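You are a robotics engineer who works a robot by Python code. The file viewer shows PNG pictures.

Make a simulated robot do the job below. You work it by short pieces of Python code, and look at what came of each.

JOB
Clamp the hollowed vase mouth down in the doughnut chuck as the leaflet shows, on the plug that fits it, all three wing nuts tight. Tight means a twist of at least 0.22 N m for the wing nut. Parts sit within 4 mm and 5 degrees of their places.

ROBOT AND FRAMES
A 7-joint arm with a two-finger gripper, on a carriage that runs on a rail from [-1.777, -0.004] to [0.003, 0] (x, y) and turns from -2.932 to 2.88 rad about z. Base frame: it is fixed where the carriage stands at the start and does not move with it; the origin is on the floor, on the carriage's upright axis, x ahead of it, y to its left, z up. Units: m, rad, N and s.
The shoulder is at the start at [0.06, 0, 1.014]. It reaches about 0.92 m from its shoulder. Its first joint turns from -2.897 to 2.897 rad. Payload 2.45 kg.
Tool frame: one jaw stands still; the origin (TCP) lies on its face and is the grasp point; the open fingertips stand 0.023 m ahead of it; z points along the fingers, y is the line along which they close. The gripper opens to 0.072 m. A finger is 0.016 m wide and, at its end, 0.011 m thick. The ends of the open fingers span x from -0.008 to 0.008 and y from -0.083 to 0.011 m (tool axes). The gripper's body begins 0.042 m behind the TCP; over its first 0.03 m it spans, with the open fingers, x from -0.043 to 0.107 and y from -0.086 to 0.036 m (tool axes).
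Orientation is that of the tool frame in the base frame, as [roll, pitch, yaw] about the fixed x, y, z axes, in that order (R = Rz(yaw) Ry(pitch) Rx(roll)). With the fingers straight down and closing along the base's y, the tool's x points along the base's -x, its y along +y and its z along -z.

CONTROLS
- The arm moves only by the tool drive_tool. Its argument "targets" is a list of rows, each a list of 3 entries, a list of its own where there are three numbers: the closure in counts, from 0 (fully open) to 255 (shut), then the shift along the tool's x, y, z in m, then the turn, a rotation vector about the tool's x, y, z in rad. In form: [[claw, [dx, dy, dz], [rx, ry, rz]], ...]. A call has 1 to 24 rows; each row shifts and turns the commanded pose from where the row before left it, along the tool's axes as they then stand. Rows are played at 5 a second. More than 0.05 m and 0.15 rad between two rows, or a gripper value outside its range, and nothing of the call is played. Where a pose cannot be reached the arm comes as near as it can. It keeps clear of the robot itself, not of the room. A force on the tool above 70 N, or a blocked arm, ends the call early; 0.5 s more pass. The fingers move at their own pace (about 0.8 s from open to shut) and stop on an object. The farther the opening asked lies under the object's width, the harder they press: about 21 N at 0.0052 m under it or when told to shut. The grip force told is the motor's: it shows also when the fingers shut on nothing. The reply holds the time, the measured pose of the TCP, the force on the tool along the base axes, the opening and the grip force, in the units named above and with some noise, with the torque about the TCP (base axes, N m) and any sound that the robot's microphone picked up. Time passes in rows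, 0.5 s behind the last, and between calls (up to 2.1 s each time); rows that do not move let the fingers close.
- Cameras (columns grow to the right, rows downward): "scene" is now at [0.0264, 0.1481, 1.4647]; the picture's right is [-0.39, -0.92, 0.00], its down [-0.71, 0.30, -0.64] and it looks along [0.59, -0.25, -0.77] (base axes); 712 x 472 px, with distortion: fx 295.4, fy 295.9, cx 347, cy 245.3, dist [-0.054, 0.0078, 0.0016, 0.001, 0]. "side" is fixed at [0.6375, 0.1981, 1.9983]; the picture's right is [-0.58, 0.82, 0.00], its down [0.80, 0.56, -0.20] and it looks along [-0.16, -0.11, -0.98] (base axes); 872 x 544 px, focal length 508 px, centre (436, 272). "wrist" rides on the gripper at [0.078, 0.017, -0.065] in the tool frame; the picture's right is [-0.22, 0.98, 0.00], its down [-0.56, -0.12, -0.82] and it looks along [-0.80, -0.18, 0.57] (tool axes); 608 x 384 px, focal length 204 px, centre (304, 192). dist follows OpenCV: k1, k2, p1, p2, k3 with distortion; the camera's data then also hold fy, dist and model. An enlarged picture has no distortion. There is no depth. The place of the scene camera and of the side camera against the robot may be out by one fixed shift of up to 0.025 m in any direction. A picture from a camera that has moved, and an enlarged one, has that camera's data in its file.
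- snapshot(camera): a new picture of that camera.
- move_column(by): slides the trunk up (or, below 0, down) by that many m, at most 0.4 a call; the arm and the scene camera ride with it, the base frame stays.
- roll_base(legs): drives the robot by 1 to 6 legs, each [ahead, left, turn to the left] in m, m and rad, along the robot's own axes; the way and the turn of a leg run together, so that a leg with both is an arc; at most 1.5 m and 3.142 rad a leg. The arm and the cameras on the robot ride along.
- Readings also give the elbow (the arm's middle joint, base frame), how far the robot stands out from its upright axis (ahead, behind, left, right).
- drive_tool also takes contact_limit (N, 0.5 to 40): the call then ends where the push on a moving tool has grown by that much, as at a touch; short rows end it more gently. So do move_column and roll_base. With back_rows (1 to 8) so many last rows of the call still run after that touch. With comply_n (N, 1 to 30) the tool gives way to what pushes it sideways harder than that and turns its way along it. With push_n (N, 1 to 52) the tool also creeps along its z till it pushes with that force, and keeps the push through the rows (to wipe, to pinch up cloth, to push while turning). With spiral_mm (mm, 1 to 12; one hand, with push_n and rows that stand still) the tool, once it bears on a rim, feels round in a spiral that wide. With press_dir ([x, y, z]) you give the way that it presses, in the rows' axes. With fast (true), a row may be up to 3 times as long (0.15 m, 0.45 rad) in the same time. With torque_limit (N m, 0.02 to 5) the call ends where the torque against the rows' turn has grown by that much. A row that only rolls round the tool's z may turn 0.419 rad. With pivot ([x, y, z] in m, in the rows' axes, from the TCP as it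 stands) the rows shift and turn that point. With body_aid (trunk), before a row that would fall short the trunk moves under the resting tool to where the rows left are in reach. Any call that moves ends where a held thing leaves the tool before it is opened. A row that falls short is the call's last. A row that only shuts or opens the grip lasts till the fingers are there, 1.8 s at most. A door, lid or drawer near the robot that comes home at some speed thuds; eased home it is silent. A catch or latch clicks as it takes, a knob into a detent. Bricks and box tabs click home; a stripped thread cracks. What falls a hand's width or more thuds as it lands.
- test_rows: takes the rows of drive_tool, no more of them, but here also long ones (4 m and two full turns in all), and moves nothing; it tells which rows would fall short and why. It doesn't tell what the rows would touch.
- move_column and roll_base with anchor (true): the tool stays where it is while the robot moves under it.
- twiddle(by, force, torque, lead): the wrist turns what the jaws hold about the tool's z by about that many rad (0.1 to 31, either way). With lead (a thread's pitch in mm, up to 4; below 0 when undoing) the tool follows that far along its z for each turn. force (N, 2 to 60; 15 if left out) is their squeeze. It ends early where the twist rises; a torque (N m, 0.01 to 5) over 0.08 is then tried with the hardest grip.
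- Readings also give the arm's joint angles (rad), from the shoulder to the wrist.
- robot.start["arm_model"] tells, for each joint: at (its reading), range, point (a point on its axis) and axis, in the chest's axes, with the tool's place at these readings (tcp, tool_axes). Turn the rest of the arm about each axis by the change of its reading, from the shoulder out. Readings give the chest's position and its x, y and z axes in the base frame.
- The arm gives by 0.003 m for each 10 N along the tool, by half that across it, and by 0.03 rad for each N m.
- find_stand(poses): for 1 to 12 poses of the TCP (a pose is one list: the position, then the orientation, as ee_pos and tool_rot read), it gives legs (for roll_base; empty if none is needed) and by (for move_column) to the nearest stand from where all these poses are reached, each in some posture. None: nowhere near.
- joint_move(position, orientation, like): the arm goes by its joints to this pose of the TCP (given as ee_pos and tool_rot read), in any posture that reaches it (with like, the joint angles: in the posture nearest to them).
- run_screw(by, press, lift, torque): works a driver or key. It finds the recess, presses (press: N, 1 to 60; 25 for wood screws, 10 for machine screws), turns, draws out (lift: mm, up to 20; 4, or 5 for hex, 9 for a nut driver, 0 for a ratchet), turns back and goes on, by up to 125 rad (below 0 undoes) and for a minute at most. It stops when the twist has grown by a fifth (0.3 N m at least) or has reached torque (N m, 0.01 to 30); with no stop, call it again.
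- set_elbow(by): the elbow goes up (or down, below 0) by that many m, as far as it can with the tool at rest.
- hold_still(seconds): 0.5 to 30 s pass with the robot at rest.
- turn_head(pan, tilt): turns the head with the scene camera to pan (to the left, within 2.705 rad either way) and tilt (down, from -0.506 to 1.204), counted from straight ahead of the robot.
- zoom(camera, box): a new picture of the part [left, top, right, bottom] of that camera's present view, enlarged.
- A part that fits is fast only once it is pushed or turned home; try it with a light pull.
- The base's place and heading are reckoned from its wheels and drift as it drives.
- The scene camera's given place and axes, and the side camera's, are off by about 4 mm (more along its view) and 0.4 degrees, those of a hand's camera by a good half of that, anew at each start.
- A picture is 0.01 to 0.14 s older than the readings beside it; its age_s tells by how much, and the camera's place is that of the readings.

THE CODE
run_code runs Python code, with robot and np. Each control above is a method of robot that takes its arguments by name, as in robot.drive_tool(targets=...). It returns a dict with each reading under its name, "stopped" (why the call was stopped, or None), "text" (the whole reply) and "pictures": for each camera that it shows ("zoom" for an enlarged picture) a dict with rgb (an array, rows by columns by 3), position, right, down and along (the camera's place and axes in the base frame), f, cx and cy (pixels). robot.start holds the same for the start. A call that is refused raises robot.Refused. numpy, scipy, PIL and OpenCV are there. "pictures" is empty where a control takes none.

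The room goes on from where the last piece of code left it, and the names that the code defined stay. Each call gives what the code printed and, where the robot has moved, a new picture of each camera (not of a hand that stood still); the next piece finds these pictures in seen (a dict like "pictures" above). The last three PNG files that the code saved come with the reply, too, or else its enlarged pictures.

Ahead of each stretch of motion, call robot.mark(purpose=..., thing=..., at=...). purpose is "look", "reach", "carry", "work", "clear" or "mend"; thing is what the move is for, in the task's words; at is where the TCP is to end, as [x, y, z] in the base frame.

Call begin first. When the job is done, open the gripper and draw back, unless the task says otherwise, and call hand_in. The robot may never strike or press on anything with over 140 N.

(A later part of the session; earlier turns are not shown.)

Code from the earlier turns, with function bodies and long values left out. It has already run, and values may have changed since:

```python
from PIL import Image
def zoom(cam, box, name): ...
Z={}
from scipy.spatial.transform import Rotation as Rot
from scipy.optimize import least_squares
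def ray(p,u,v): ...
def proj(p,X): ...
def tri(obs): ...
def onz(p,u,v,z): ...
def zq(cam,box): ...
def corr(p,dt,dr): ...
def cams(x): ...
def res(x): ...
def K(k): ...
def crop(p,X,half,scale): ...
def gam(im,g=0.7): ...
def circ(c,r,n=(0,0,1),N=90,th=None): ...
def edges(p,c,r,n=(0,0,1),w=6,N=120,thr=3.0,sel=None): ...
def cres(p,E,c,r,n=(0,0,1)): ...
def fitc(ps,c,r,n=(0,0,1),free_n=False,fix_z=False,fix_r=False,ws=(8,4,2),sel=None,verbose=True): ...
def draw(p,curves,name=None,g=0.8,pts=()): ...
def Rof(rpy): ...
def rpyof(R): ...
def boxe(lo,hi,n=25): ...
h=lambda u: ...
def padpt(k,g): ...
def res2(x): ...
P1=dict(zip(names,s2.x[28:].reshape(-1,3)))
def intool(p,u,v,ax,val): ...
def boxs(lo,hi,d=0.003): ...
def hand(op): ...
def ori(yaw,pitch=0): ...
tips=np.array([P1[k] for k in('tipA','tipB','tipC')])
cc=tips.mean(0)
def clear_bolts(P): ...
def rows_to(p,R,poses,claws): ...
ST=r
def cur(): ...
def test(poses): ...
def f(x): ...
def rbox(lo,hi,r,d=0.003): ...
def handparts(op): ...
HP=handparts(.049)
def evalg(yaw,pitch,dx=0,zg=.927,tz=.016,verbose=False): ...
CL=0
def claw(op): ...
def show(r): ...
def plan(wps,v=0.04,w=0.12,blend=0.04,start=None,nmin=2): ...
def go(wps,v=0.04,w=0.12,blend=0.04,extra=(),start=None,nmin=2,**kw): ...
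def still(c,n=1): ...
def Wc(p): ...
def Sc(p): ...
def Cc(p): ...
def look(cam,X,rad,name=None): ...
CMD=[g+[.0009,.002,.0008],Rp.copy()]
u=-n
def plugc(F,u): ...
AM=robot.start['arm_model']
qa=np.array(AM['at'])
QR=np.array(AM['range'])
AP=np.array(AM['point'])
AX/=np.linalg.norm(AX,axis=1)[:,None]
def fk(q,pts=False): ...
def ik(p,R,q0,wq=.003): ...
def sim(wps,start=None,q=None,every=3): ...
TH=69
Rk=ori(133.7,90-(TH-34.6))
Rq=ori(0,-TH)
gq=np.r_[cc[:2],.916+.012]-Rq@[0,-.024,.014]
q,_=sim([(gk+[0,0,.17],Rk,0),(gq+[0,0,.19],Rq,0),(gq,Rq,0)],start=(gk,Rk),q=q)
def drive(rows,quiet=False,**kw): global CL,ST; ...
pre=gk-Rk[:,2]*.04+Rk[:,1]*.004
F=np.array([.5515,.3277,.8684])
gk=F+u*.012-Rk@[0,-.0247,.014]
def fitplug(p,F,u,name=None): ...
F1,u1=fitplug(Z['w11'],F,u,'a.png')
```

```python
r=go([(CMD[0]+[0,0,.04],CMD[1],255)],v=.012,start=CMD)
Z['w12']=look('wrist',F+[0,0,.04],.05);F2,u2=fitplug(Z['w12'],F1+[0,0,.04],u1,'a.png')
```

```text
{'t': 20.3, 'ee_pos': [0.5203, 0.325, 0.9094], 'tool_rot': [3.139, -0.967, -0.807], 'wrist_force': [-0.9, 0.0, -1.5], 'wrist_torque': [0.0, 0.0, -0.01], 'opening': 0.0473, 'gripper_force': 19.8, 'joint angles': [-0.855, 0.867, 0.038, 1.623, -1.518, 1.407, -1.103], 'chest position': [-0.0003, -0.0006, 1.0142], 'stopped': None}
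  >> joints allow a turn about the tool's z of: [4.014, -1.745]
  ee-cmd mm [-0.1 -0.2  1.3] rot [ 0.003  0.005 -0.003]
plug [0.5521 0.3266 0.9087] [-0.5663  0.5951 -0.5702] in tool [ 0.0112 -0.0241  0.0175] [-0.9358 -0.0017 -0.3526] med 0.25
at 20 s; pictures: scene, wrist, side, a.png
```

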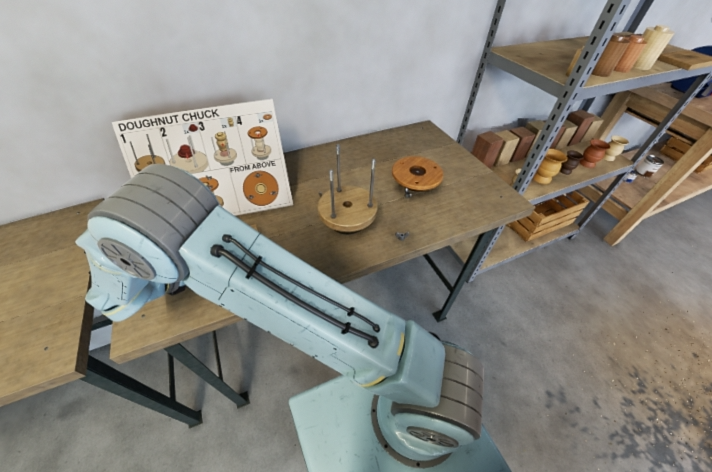

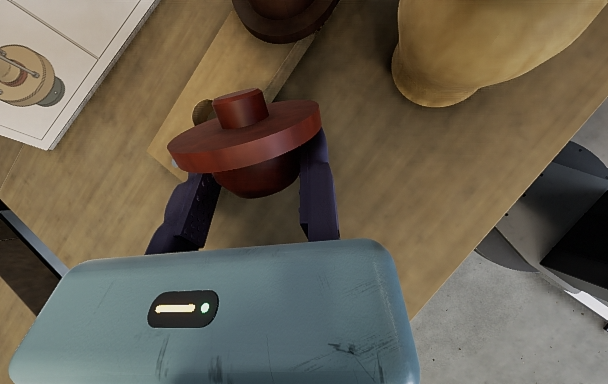

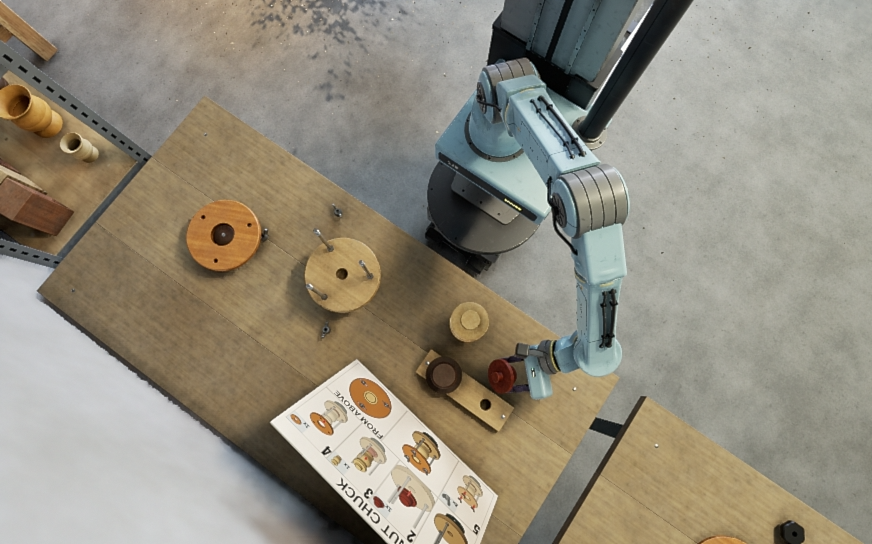

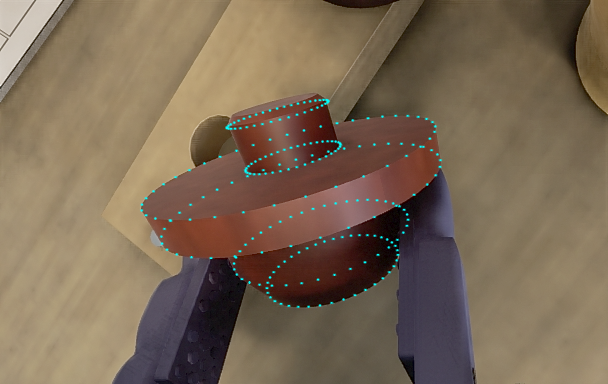

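```python
plug_t=np.array([.0112,-.0241,.0175]);Rq=ori(0,-69.3)
PP=np.vstack(plugc(plug_t,np.array([-.9358,0,-.3526])));HH=np.vstack(list(HP.values())+[PP])
def clear_vase(P): return np.hypot(np.maximum(np.linalg.norm(P[:,:2]-[.4994,.207],axis=1)-.039,0),np.maximum(P[:,2]-.965,0)).min()
tq=np.r_[cc[0]-.03,cc[1],1.10]-Rq@plug_t
q0=np.array(ST['joint angles'])
e,R=cur()
qm,er=ik(e+[0,0,.15],R,q0)
qe,er=ik(tq,Rq,np.array([.15,.1,0,2.3,.2,-.5,.5]));print(qm,qe,er)
qf,er=ik(np.r_[cc[:2],.916]-Rq@plug_t,Rq,qe);print(qf,er,fk(qf,True)[2])
for s_ in np.linspace(0,1,12):
    p,R_=fk(qm+(qe-qm)*s_);P=HH@R_.T+p;print(np.round(p,3),np.round(R_[:,2],2),round(clear_vase(P),3),round(clear_bolts(P),3))
pf=np.r_[cc[:2],.916]-Rq@plug_t
for k,P in HP.items():
    P=P@Rq.T+pf;rr=np.linalg.norm(P[:,:2]-cc[:2],axis=1)
    print(k,'bolts',round(clear_bolts(P),4),'plate',np.hypot(np.maximum(rr-.082,0),np.maximum(P[:,2]-.908,0)).min().round(4),'zmin',P[:,2].min().round(4))
poses=[(e+[0,0,.15],R)]+[fk(qm+(qe-qm)*s_) for s_ in np.linspace(0,1,15)[1:]]+[(pf,Rq)]
print(test(poses))
```

```text
[-0.8771  0.6433  0.0068  1.5346 -1.4741  1.5845 -1.4672] [ 0.1755  0.0924 -0.0002  2.3951 -0.136  -0.6636  0.3683] 2.5028450606859553e-05
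[ 0.1758  0.6371  0.0188  2.4353  0.218  -1.3447  0.3789] 7.723250059124961e-05 [[ 0.0597 -0.0006  0.8458]
 [ 0.0597 -0.0006  1.0142]
 [ 0.1311 -0.0133  1.1121]
 [ 0.3279 -0.0475  1.3176]
 [ 0.3728 -0.0536  1.2168]
 [ 0.3883 -0.0537  0.9969]
 [ 0.4538 -0.0537  0.9722]]
[0.52  0.325 1.059] [ 0.57 -0.6  -0.57] 0.096 0.314
[0.54  0.287 1.048] [ 0.53 -0.53 -0.66] 0.072 0.272
[0.553 0.251 1.038] [ 0.5  -0.44 -0.74] 0.054 0.214
[0.562 0.217 1.03 ] [ 0.48 -0.34 -0.81] 0.045 0.161
[0.566 0.185 1.026] [ 0.48 -0.23 -0.85] 0.047 0.117
[0.568 0.155 1.026] [ 0.5  -0.12 -0.86] 0.058 0.077
[0.569 0.125 1.031] [ 0.54 -0.02 -0.84] 0.078 0.056
[0.568 0.094 1.041] [ 0.61  0.06 -0.79] 0.103 0.055
[0.565 0.061 1.056] [ 0.69  0.1  -0.71] 0.136 0.039
[0.558 0.025 1.074] [ 0.78  0.11 -0.61] 0.168 0.011
[ 0.546 -0.014  1.094] [ 0.87  0.07 -0.49] 0.189 0.011
[ 0.528 -0.054  1.117] [ 0.94 -0.   -0.35] 0.205 0.038
body bolts 0.0098 plate 0.0196 zmin 0.9276
block bolts 0.0147 plate 0.061 zmin 0.969
f1 bolts 0.0115 plate 0.009 zmin 0.917
f2 bolts 0.0108 plate 0.009 zmin 0.917
brk bolts 0.055 plate 0.0172 zmin 0.8783
cam bolts 0.0492 plate 0.0079 zmin 0.8486
fl bolts 0.0405 plate 0.0261 zmin 0.9272
link bolts 0.0722 plate 0.0583 zmin 0.9305
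every row is in reach
at 20 s; pictures: scene, wrist, side
```

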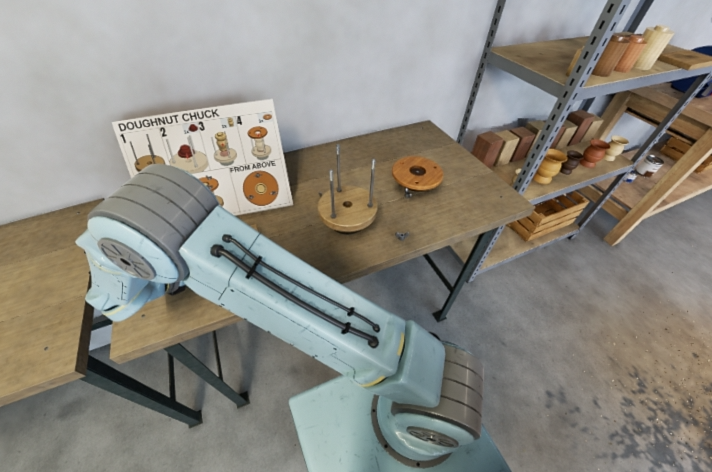

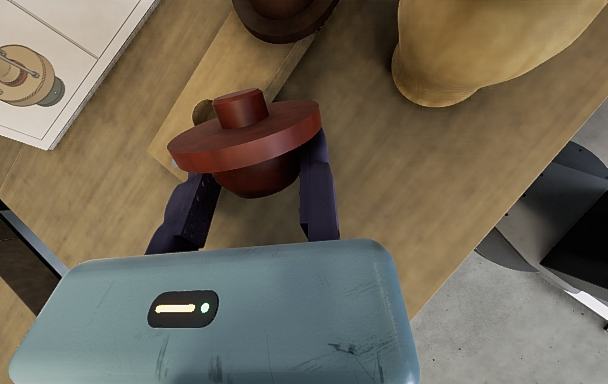

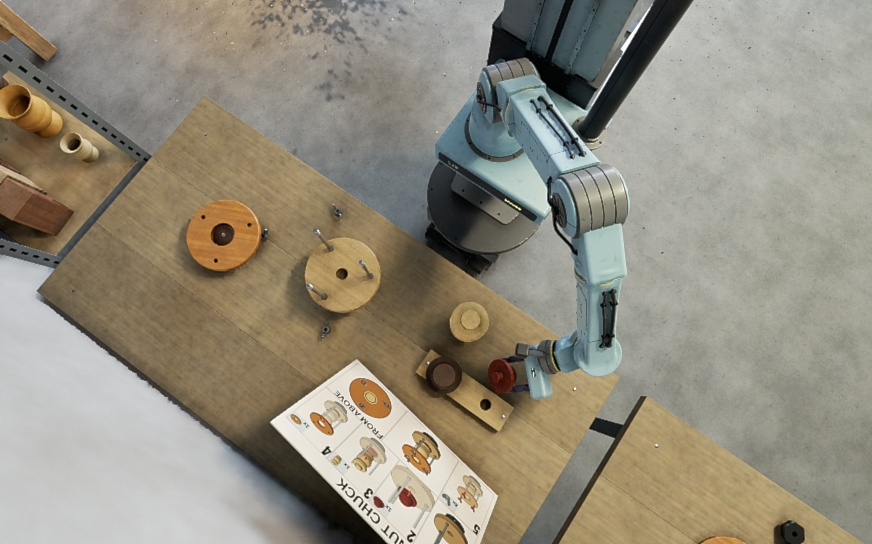

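```python
tq=np.r_[cc[0]-.025,cc[1],1.125]-Rq@plug_t
qm,_=ik(e+[0,0,.17],R,q0);qe,_=ik(tq,Rq,qe)
sp=np.r_[.35,.6,.8,.95,np.ones(18),.8,.45];ss=np.cumsum(sp)/sp.sum()
lf=np.cumsum([.012,.024,.03,.03,.028,.022,.015,.009]);lf=np.r_[lf,np.full(16,.17)]-.17
poses=[]
for s_,l in zip(ss,lf):
    p,R_=fk(qm+(qe-qm)*s_);poses.append((p+[0,0,l],Rot.from_matrix(R_).as_matrix()))
poses[-1]=(tq,Rq)
cv_=min(clear_vase(HH@b.T+a) for a,b in poses);cb_=min(clear_bolts(HH@b.T+a) for a,b in poses)
rows=rows_to(*CMD,poses,[255]*24)
mx=max(np.linalg.norm(x[1]) for x in rows),max(np.linalg.norm(x[2]) for x in rows)
tt=robot.test_rows(targets=rows)['text'];print(cv_,cb_,mx,tt)
if cv_>.025 and cb_>.025 and mx[0]<.05 and mx[1]<.15 and 'every row' in tt:
    robot.mark(purpose='carry',thing='red plug',at=pf.tolist())
    r=drive(rows)
    e,R=cur();Z['w13']=look('wrist',e+R@plug_t,.05);F2,u2=fitplug(Z['w13'],e+R@plug_t,np.array([0,0,1.]),'a.png')
```

```text
0.033836018602246956 0.02813394956846108 (np.float64(0.03259805286097728), np.float64(0.14266899405812014)) every row is in reach
{'t': 25.6, 'ee_pos': [0.5306, -0.0555, 1.144], 'tool_rot': [-3.136, 1.208, 3.141], 'wrist_force': [-0.6, 0.8, -0.7], 'wrist_torque': [-0.01, 0.04, 0.01], 'opening': 0.0473, 'gripper_force': 20.4, 'joint angles': [0.117, 0.044, -0.066, 2.342, -0.23, -0.552, 0.41], 'chest position': [-0.0002, -0.0005, 1.0142], 'stopped': None}
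  >> joints allow a turn about the tool's z of: [2.618, -3.491]
  ee-cmd mm [-2.5 -1.8  2.3] rot [-0.002  0.002 -0.006]
plug [ 0.5429 -0.0797  1.1273] [0.0022 0.0012 1.    ] in tool [ 0.0112 -0.0241  0.0176] [-0.9357 -0.0008 -0.3528] med 0.26
at 26 s; pictures: scene, wrist, side, a.png
```

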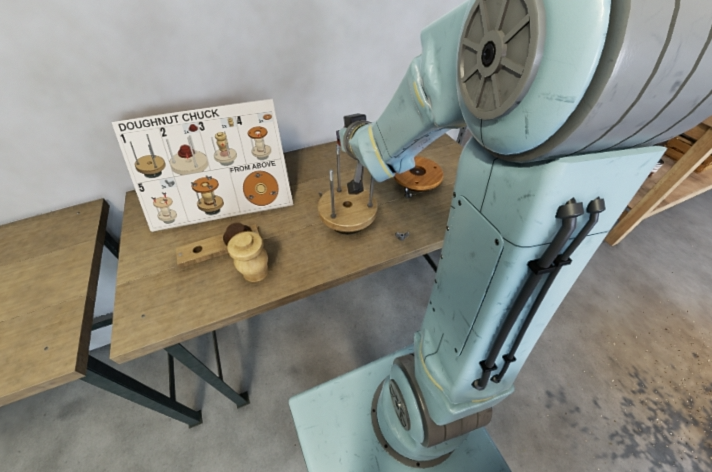

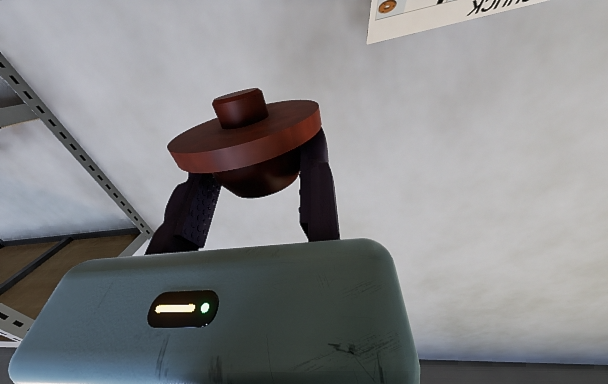

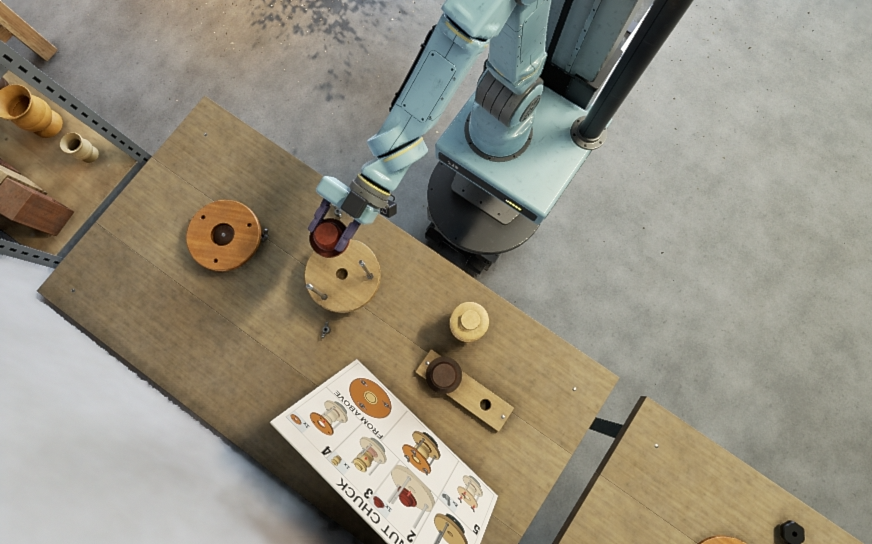

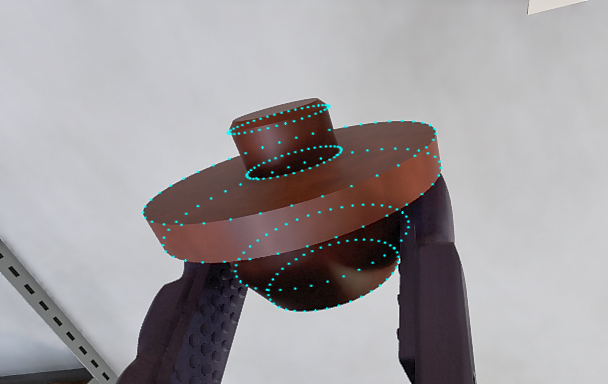

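```python
Z['s13']=look('side',F2,.07);a=fitc([Z['s13']],F2+[0,0,.0243],.0194,fix_z=True,ws=(10,5,2))
d=a[:2]-F2[:2];print(d)
if np.linalg.norm(d)<.003:
    r=go([(np.r_[cc[0]-.015,cc[1],1.07]-Rq@plug_t,Rq,255),(np.r_[cc[0]-.008,cc[1],.96]-Rq@plug_t,Rq,255),(np.r_[cc[0]-.001,cc[1],.936]-Rq@plug_t,Rq,255)],v=.022,blend=.015)
    e,R=cur();F2=e+R@plug_t;print(F2)
    Z['s14']=look('side',F2,.09);Z['c14']=look('scene',F2,.09)
    a=fitc([Z['s14']],F2+[0,0,.0243],.0194,fix_z=True,ws=(8,4,2))
    draw(Z['s14'],plugc(F2,np.array([0,0,1.])),'a.png',pts=tips);draw(Z['c14'],plugc(F2,np.array([0,0,1.])),'b.png',pts=tips)
```

```text
circle [ 0.5422 -0.0783  1.1516  0.0194 -0.      0.    ] n [120] med 0.12
[-0.0007  0.0015]
{'t': 28.3, 'ee_pos': [0.559, -0.0519, 0.9491], 'tool_rot': [3.126, 1.208, 3.132], 'wrist_force': [-0.4, -0.6, 0.7], 'wrist_torque': [0.0, -0.02, 0.01], 'opening': 0.0473, 'gripper_force': 19.9, 'joint angles': [0.073, 0.586, -0.103, 2.436, 0.164, -1.299, 0.454], 'chest position': [-0.0003, -0.0005, 1.0138], 'stopped': None}
  >> joints allow a turn about the tool's z of: [4.538, -5.934]
  ee-cmd mm [-0.9 -0.5 -1.3] rot [ 0.004  0.003 -0.001]
[ 0.5715 -0.0758  0.9323]
circle [ 0.5705 -0.0742  0.9566  0.0194  0.     -0.    ] n [120] med 0.16
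at 28 s; pictures: scene, wrist, side, a.png, b.png
```

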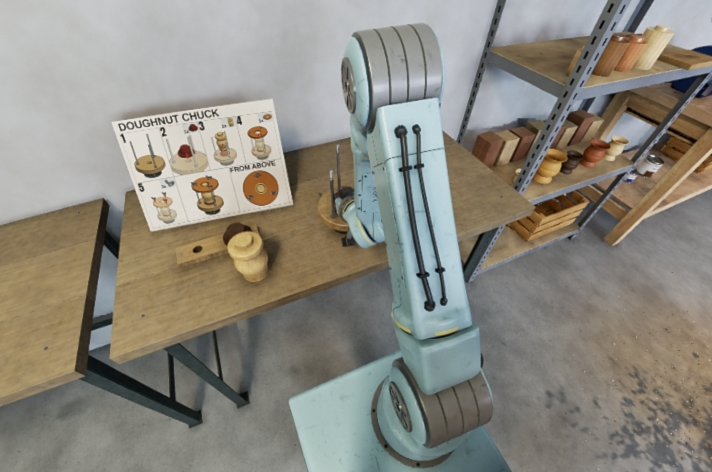

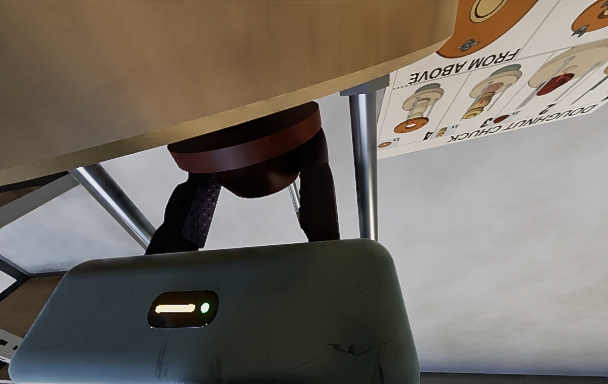

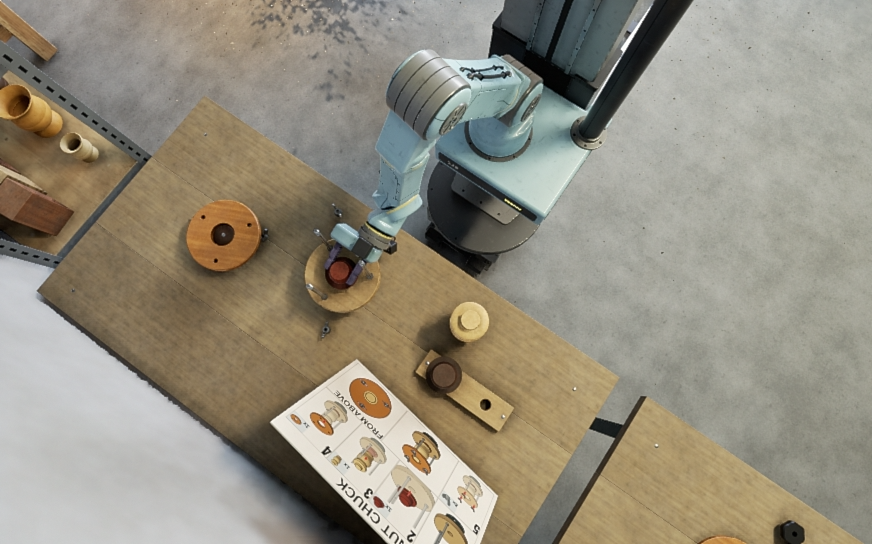

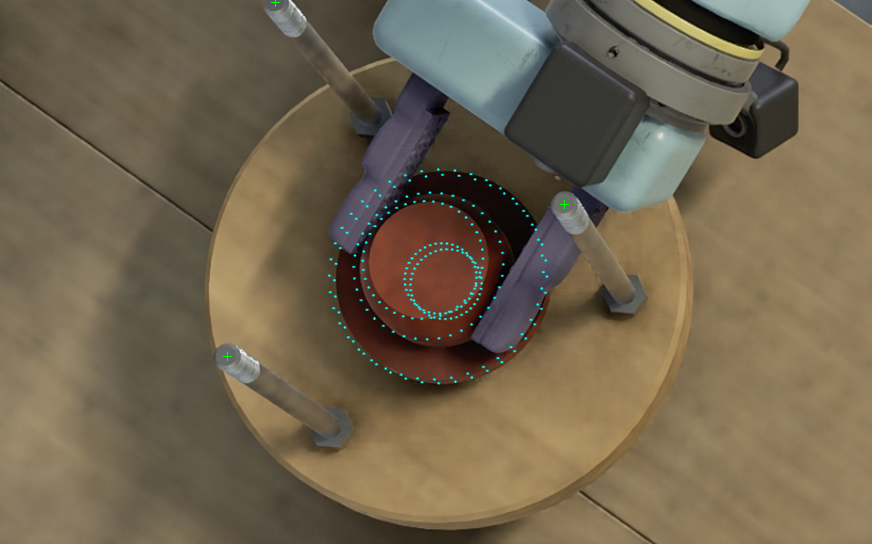

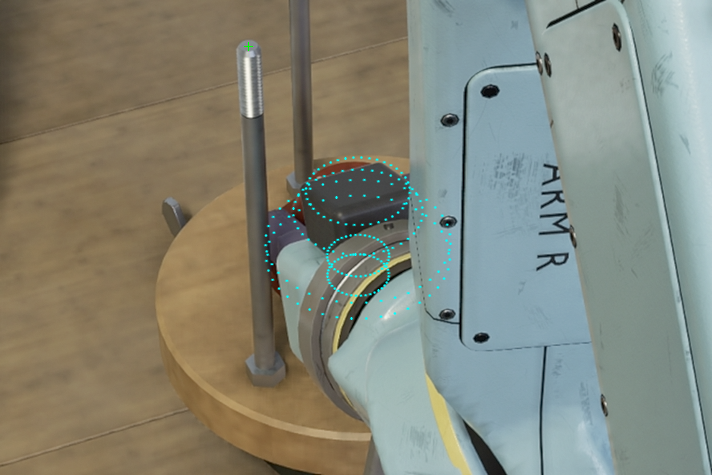

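```python
Rq=CMD[1].copy()
def wrows(ds,c): return [[int(round(c)),(CMD[1].T@np.array(d,float)).tolist(),[0,0,0]] for d in ds]
r=drive(wrows([[0,-.0025,0],[0,-.0012,-.001],[0,0,-.002]]+[[0,0,-.003]]*3+[[0,0,-.0015]]*4,255)+still(255,2),contact_limit=5)
e,R=cur();F2=e+R@plug_t;print(F2)
Z['s15']=look('side',F2,.09)
a=fitc([Z['s15']],F2+[0,0,.0243],.0194,fix_z=True,ws=(8,4,2))
draw(Z['s15'],plugc(np.r_[cc[:2],.9165],np.array([0,0,1.])),'a.png',pts=tips)
```

```text
{'t': 30.0, 'ee_pos': [0.5592, -0.055, 0.9436], 'tool_rot': [3.126, 1.208, 3.13], 'wrist_force': [-0.9, 0.9, -0.2], 'wrist_torque': [-0.03, 0.02, -0.02], 'opening': 0.0473, 'gripper_force': 20.1, 'joint angles': [0.087, 0.604, -0.103, 2.431, 0.159, -1.314, 0.459], 'chest position': [-0.0001, -0.0005, 1.0137], 'stopped': "stopped in row 6: the force on the tool changed by as much as was asked; the commanded pose now lies on the row's line, as far along as the tool got"}
  >> joints allow a turn about the tool's z of: [4.538, -5.934]
  >> stopped in row 6: the force on the tool changed by as much as was asked; the commanded pose now lies on the row's line, as far along as the tool got
  ee-cmd mm [-0.7  0.1 11.2] rot [ 0.004  0.003 -0.003]
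[ 0.5717 -0.079   0.9268]
circle [ 0.5712 -0.0784  0.9511  0.0194  0.     -0.    ] n [120] med 0.16
at 30 s; pictures: scene, wrist, side, a.png
```

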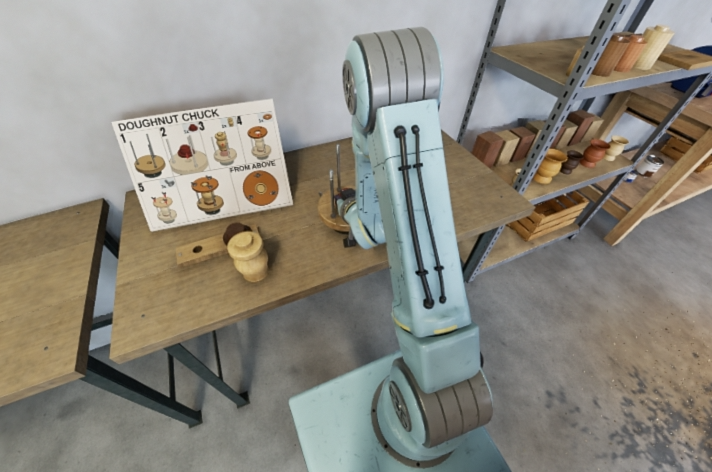

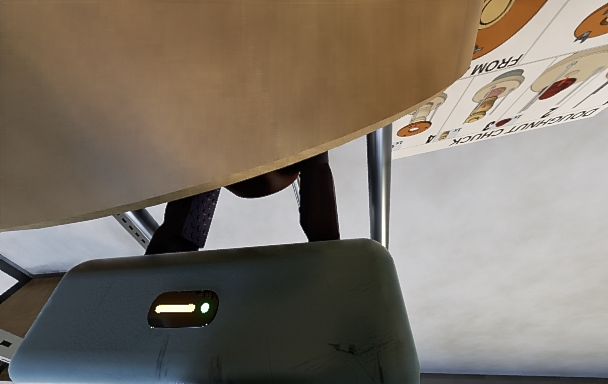

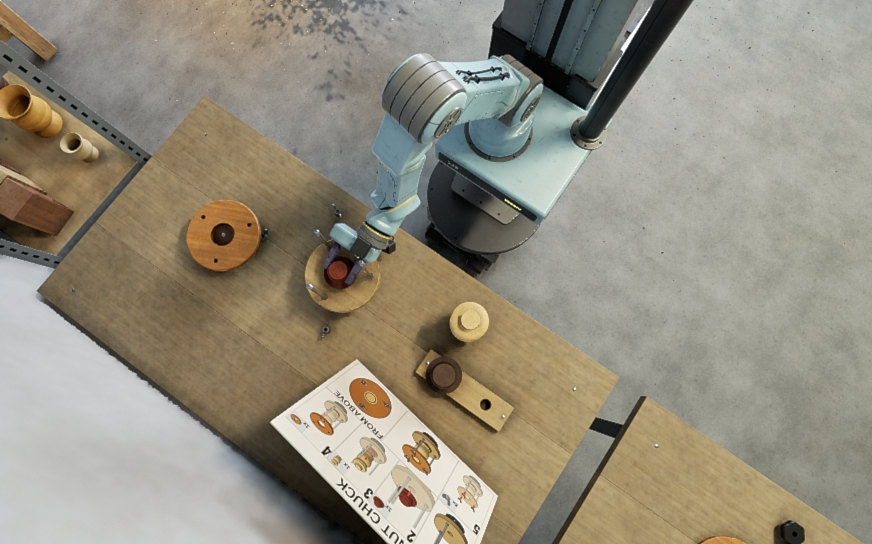

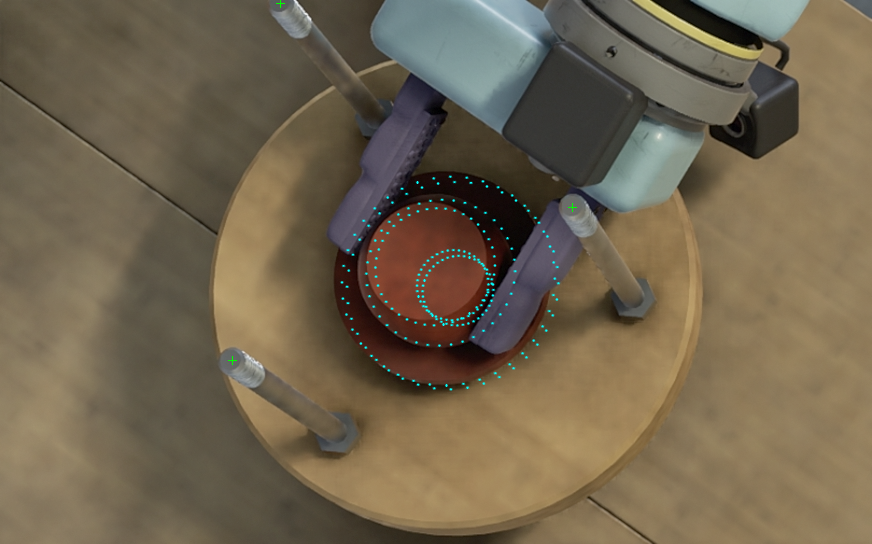

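```python
ch=fitc([K('s3'),K('c3')],P1['hole'],0.013,ws=(3,2,2))
po=fitc([K('s3'),K('c3'),Z['s15']],P1['hole'],0.080,ws=(3,2,2))
pw=Wc(seen['wrist'])
for z in(.906,.908):
    a=fitc([pw],np.r_[cc[:2],z],0.082,fix_r=True,ws=(12,8,4,2),sel=lambda a,t: True)
qq=crop(K('s3'),P1['hole'],40,8);q2=crop(K('c3'),P1['hole'],40,8)
Image.fromarray(np.hstack([draw(x,[circ(ch[:3],ch[3],N=30),circ(ch[:3]-[0,0,.001],.012,N=30)]) for x in(qq,q2)])).save('a.png')
draw(pw,[circ(np.r_[cc[:2],.906],.082,N=400)[200:300]],'b.png')
```

```text
circle [ 0.5707 -0.0781  0.9088  0.0133  0.     -0.    ] n [98, 104] med 0.3
circle [ 0.5707 -0.0781  0.9087  0.0799  0.      0.    ] n [110, 87, 78] med 0.28
circle [ 0.5688 -0.0778  0.9074  0.082   0.     -0.    ] n [17] med 0.18
circle [ 0.5721 -0.0766  0.9097  0.082   0.      0.    ] n [18] med 0.17
at 30 s; pictures: a.png, b.png
```

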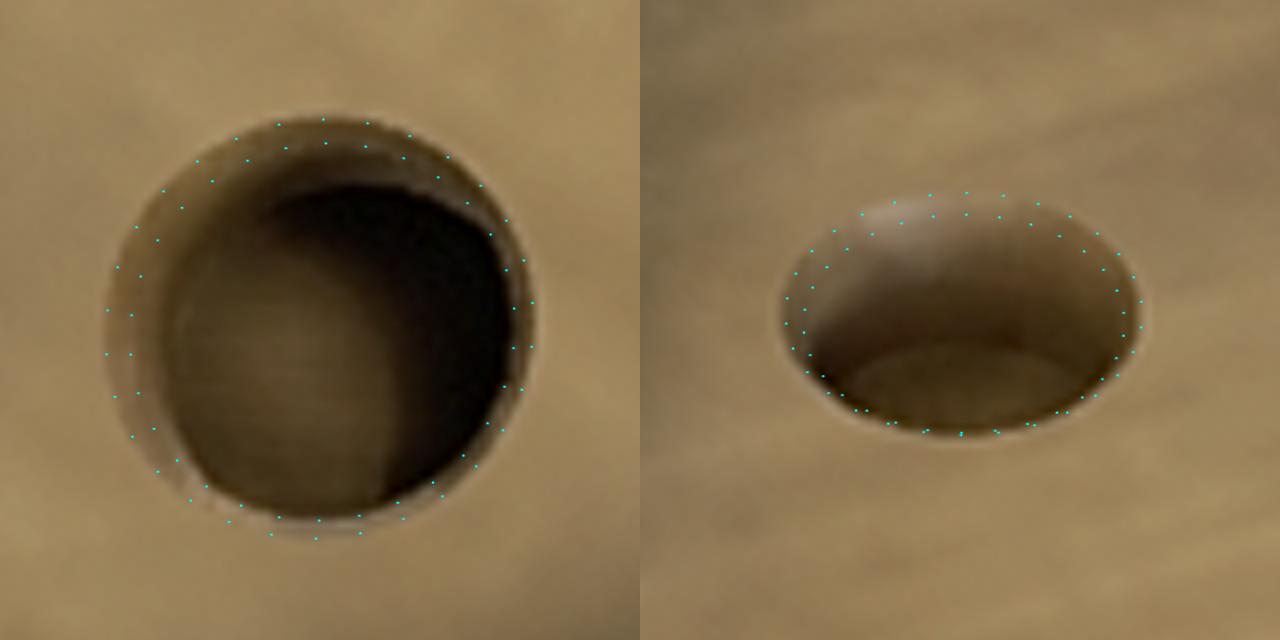

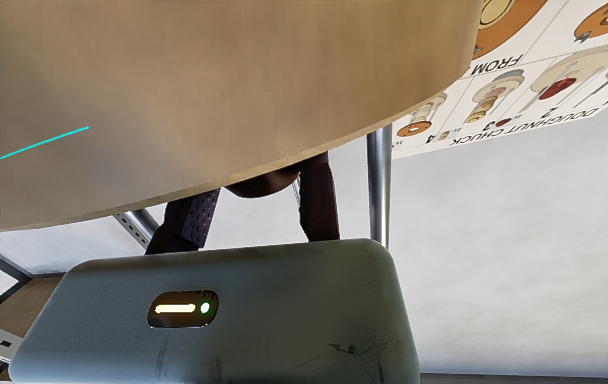

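```python
r=drive(wrows([[-.0008,.0004,0],[0,0,-.001]]+[[0,0,-.002]]*6,255)+still(255,2),contact_limit=8)
e,R=cur();F2=e+R@plug_t;print(F2)
Z['s15']=look('side',F2,.09)
a=fitc([Z['s15']],F2+[0,0,.0243],.0194,fix_z=True,ws=(8,4,2))
draw(Z['s15'],plugc(np.r_[.5707,-.0781,.9167],np.array([0,0,1.])),'a.png',pts=tips)
```

```text
{'t': 32.3, 'ee_pos': [0.559, -0.0562, 0.935], 'tool_rot': [3.138, 1.218, -3.137], 'wrist_force': [-0.2, 0.9, -0.4], 'wrist_torque': [-0.02, -0.06, -0.02], 'opening': 0.0473, 'gripper_force': 20.2, 'joint angles': [0.091, 0.634, -0.096, 2.435, 0.183, -1.361, 0.461], 'chest position': [-0.0002, -0.0005, 1.0137], 'stopped': "stopped in row 9: the force on the tool changed by as much as was asked; the commanded pose now lies on the row's line, as far along as the tool got"}
  >> joints allow a turn about the tool's z of: [4.538, -5.76]
  >> stopped in row 9: the force on the tool changed by as much as was asked; the commanded pose now lies on the row's line, as far along as the tool got
  ee-cmd mm [ 0.6 -1.6  4.4] rot [-0.004 -0.01   0.005]
[ 0.5717 -0.0802  0.9184]
circle [ 0.5704 -0.0775  0.9427  0.0194  0.      0.    ] n [120] med 0.14
at 32 s; pictures: scene, wrist, side, a.png
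```

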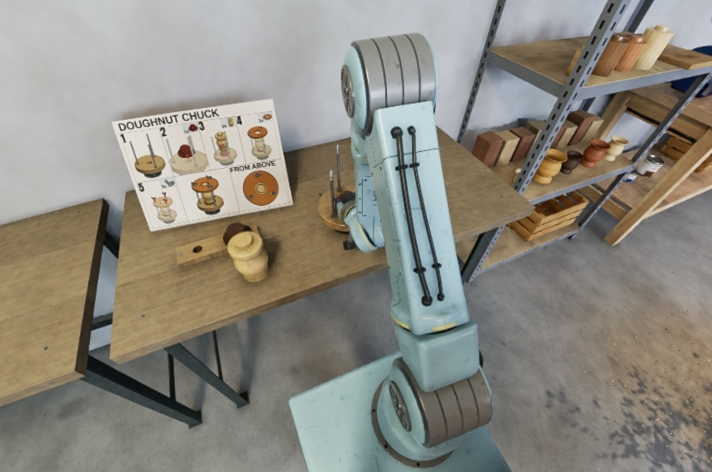

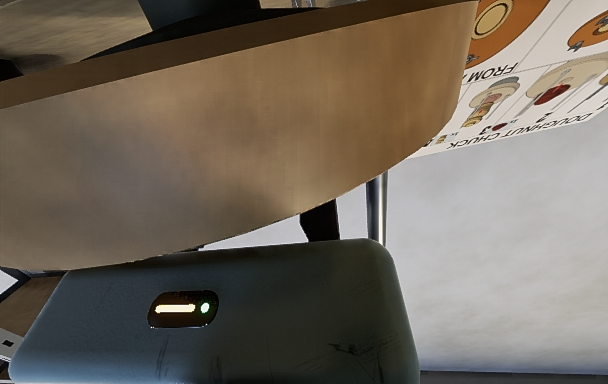

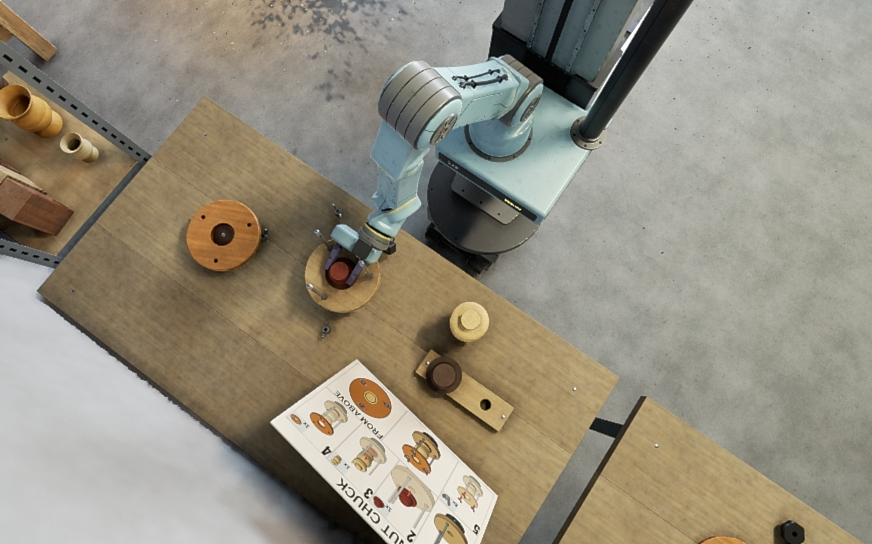

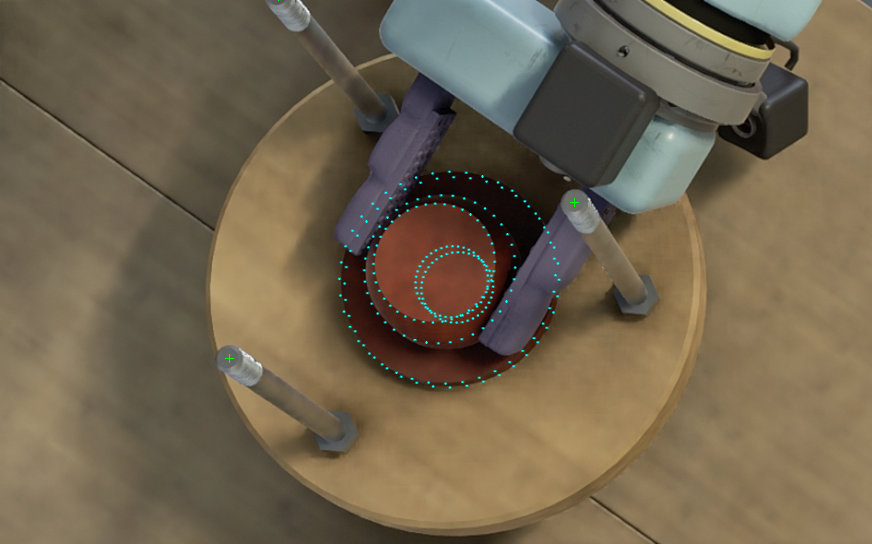

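```python
e,R=cur();q0=np.array(ST['joint angles'])
V=np.array([.4994,.2069,.9502])  # middle of the vase's shoulder
Rv=ori(0,0)
gv=V+[0,0,.002]-Rv@[0,-.021,.023]
prev=gv+[0,.005,.045]
up=e+[-.03,.002,.18]
qm,_=ik(up,R,q0);qe,er=ik(prev+[0,0,.07],Rv,np.array([-.48,.4,0,1.6,-.35,1.35,0.]));print(qm,qe,er)
HH=np.vstack(list(handparts(.055).values()))
poses=[(e,R),(e+[0,.002,0],R),(e+[-.004,.002,.008],R),(e+[-.012,.002,.03],R),(e+[-.02,.002,.065],R),(e+[-.026,.002,.105],R),(e+[-.03,.002,.145],R)]
n=13
for i in range(1,n+1):
    p,R_=fk(qm+(qe-qm)*i/n);poses.append((p+[0,0,{1:-.008,n:-.008}.get(i,0)+.025*np.sin(np.pi*i/n)],Rot.from_matrix(R_).as_matrix()))
poses+=[(prev+[0,0,.035],Rv),(prev+[0,0,.012],Rv),(prev,Rv)]
for a,b in poses: print(np.round(a,3),round(clear_vase(HH@b.T+a),3),round(clear_bolts(HH@b.T+a),3))
rows=rows_to(e,R,poses,[claw(.055)]*len(poses))
print(len(rows),max(np.linalg.norm(x[1]) for x in rows),max(np.linalg.norm(x[2]) for x in rows),robot.test_rows(targets=rows)['text'])
```

```text
[ 0.108   0.0997 -0.0789  2.3976 -0.157  -0.6908  0.3995] [-0.5031  0.3857 -0.0205  1.6255 -0.3665  1.3336  0.1056] 6.577549038717554e-06
[ 0.559 -0.056  0.935] 0.185 0.002
[ 0.559 -0.054  0.935] 0.183 0.004
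[ 0.555 -0.054  0.943] 0.186 0.004
[ 0.547 -0.054  0.965] 0.188 0.004
[ 0.539 -0.054  1.   ] 0.19 0.004
[ 0.533 -0.054  1.04 ] 0.192 0.004
[ 0.529 -0.054  1.08 ] 0.196 0.012
[ 0.542 -0.04   1.105] 0.189 0.035
[ 0.553 -0.024  1.11 ] 0.18 0.043
[ 0.562 -0.006  1.108] 0.167 0.047
[0.568 0.013 1.106] 0.156 0.045
[0.571 0.034 1.104] 0.147 0.042
[0.571 0.056 1.102] 0.141 0.041
[0.568 0.08  1.099] 0.138 0.049
[0.563 0.104 1.096] 0.131 0.065
[0.555 0.129 1.094] 0.116 0.086
[0.545 0.155 1.092] 0.105 0.11
[0.532 0.18  1.09 ] 0.101 0.135
[0.517 0.207 1.09 ] 0.101 0.161
[0.499 0.233 1.082] 0.094 0.188
[0.499 0.233 1.055] 0.067 0.184
[0.499 0.233 1.032] 0.044 0.18
[0.499 0.233 1.02 ] 0.032 0.179
23 0.040447496832313405 0.09528306359794324 every row is in reach
at 32 s; pictures: scene, wrist, side
```

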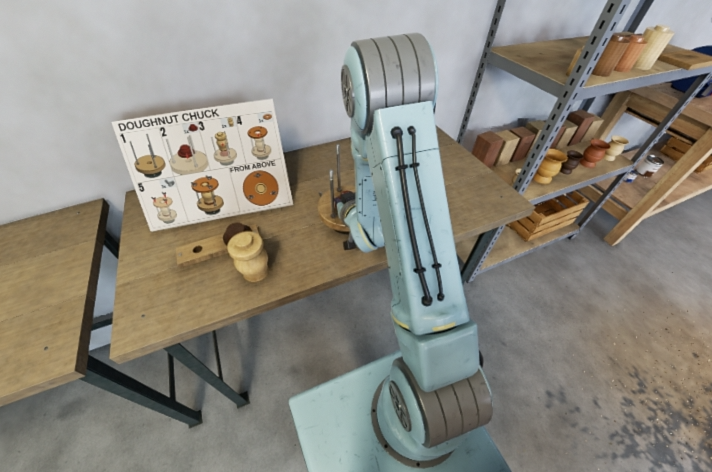

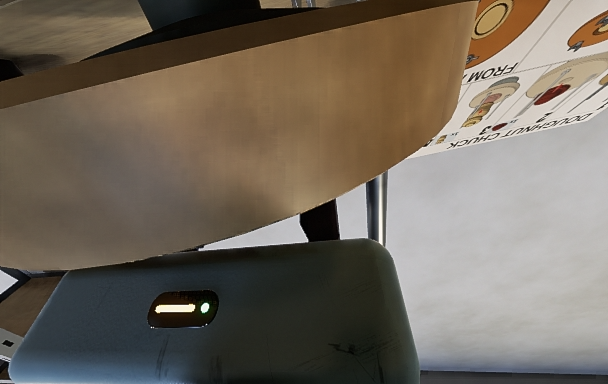

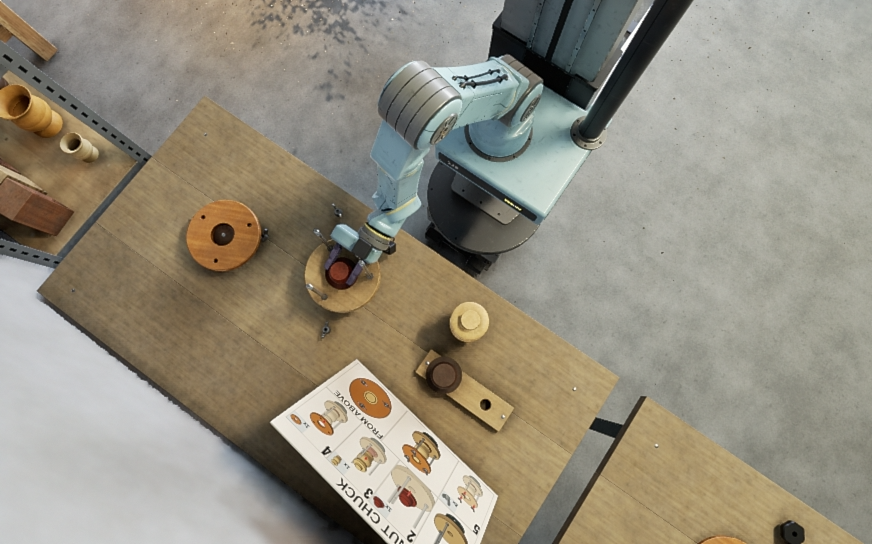

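```python
rows=rows_to(e,R,poses,[claw(.053)]*len(poses));rows[0]=still(claw(.053))[0]
robot.mark(purpose='clear',thing='red plug',at=poses[6][0].tolist())
r=drive(rows[:7],quiet=True);print(r['stopped'],r['opening'],r['wrist_force'])
if not r['stopped']:
    robot.mark(purpose='reach',thing='vase',at=gv.tolist())
    r=drive(rows[7:])
    PC=np.array([.5707,-.0781,.9167])
    Z['s16']=look('side',PC,.06);Z['c16']=look('scene',PC,.06);Z['w16']=look('wrist',PC,.06)
    a=fitc([Z['s16'],Z['c16']],PC+[0,0,.0243],.0194,ws=(5,3,2),free_n=True)
    a=fitc([Z['s16'],Z['c16']],PC,.0355,ws=(4,3,2),free_n=True)
    draw(Z['c16'],plugc(PC,np.array([0,0,1.])),'a.png')
    Z['w17']=look('wrist',V,.055)
    vt=fitc([Z['w17']],V+[0,0,.0139],.0195,fix_r=True,ws=(8,4,2))
    vs=fitc([Z['w17']],vt[:3]-[0,0,.0139],.0385,fix_r=True,ws=(4,3,2))
    draw(Z['w17'],[circ(vt[:3],vt[3],N=30),circ(vs[:3],vs[3],N=40),circ(vs[:3],.021,N=30)],'b.png',g=1)
```

```text
None 0.0526 [0.1, 0.3, -0.3]
{'t': 38.1, 'ee_pos': [0.5004, 0.2325, 1.0201], 'tool_rot': [-3.14, -0.006, -3.138], 'wrist_force': [1.4, -0.1, 0.9], 'wrist_torque': [-0.01, -0.01, -0.02], 'opening': 0.0526, 'gripper_force': 0.0, 'joint angles': [-0.307, 0.468, 0.248, 1.742, -0.435, 1.119, 0.3], 'chest position': [-0.0003, -0.0005, 1.0144], 'stopped': None}
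  >> joints allow a turn about the tool's z of: [4.887, -3.665]
  ee-cmd mm [ 1.  -0.4 -0.1] rot [-0.002  0.006  0.004]
circle [ 0.5704 -0.0782  0.9419  0.0193  0.011   0.0143] n [104, 7] med 0.17
circle [ 0.5703 -0.0784  0.9167  0.0353  0.0006 -0.0008] n [95, 5] med 0.24
circle [0.4958 0.2085 0.9706 0.0195 0.     0.    ] n [41] med 0.48
circle [ 0.4957  0.2087  0.9583  0.0385 -0.      0.    ] n [58] med 0.48
at 38 s; pictures: scene, wrist, side, a.png, b.png
```

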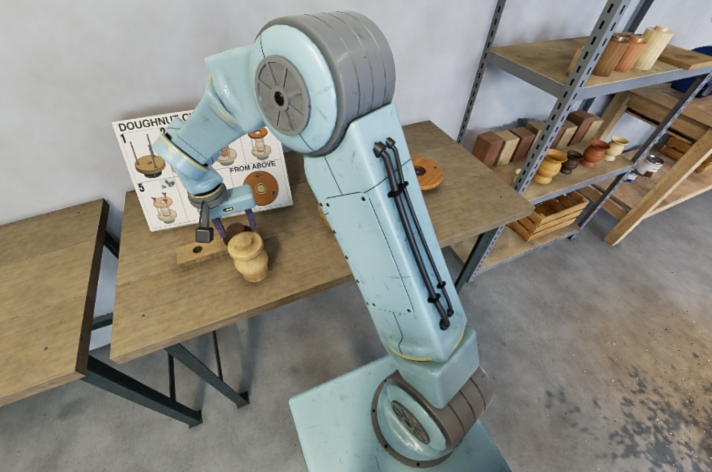

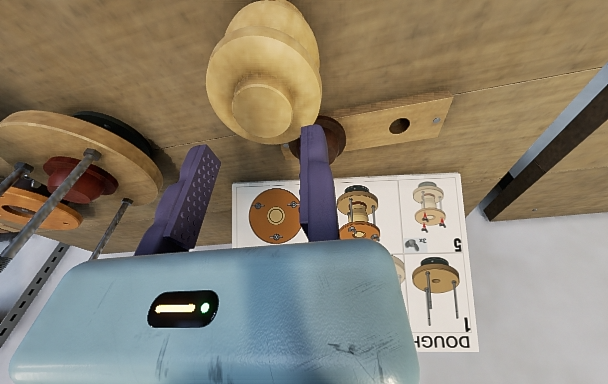

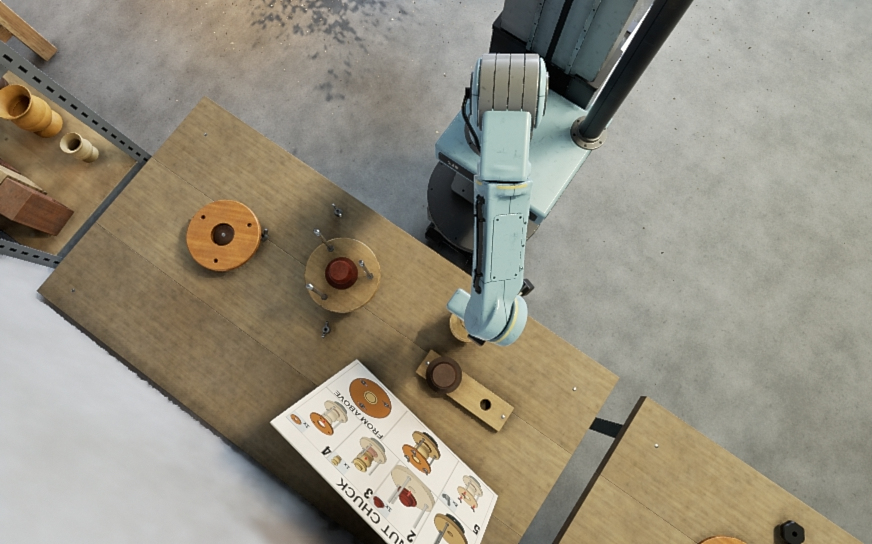

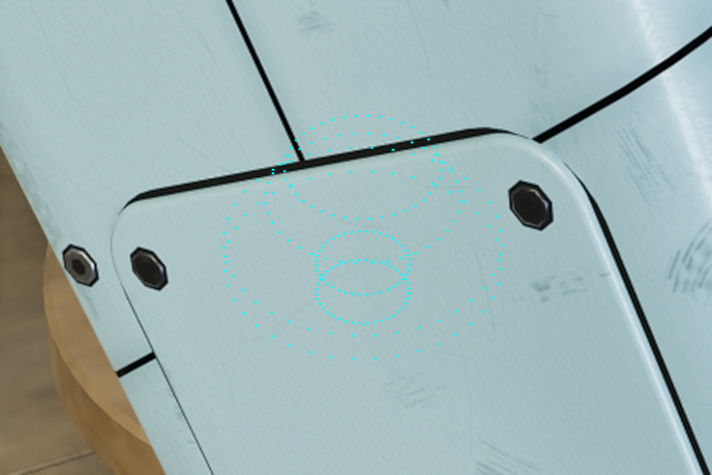

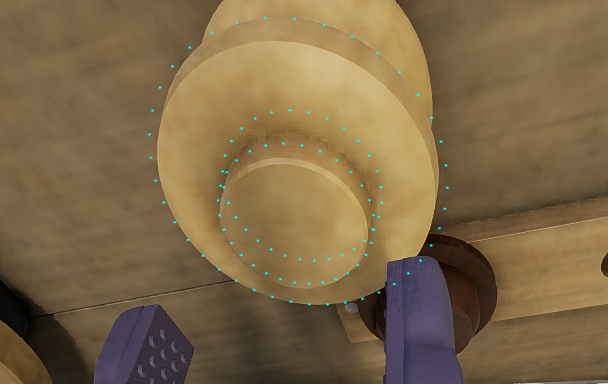

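```python
vs=fitc([Z['w17']],V,.0385,fix_r=True,ws=(6,4,2))
Vn=vs[:3]
v2=fitc([Z['w17']],Vn+[0,0,.013],.020,ws=(3,2,2),sel=lambda a,t:a[1]>215)
draw(Z['w17'],[circ(Vn,vs[3],N=40),circ(Vn,.020,N=30),circ(Vn+[0,0,.013],.020,N=30),circ(Vn+[0,0,.014],.019,N=30)],'b.png',g=1)
draw(Z['w16'],plugc(PC,np.array([0,0,1.]))[:2]+[circ(PC-[0,0,.008],.08)],'a.png',g=.6)
Z['c17']=look('scene',V,.06,'c.png')
```

```text
circle [0.4986 0.2066 0.9517 0.0385 0.     0.    ] n [37] med 0.51
circle [ 0.97   -0.0776  0.186   0.1495 -0.     -0.    ] n [31] med 0.23
at 38 s; pictures: b.png, a.png, c.png
```

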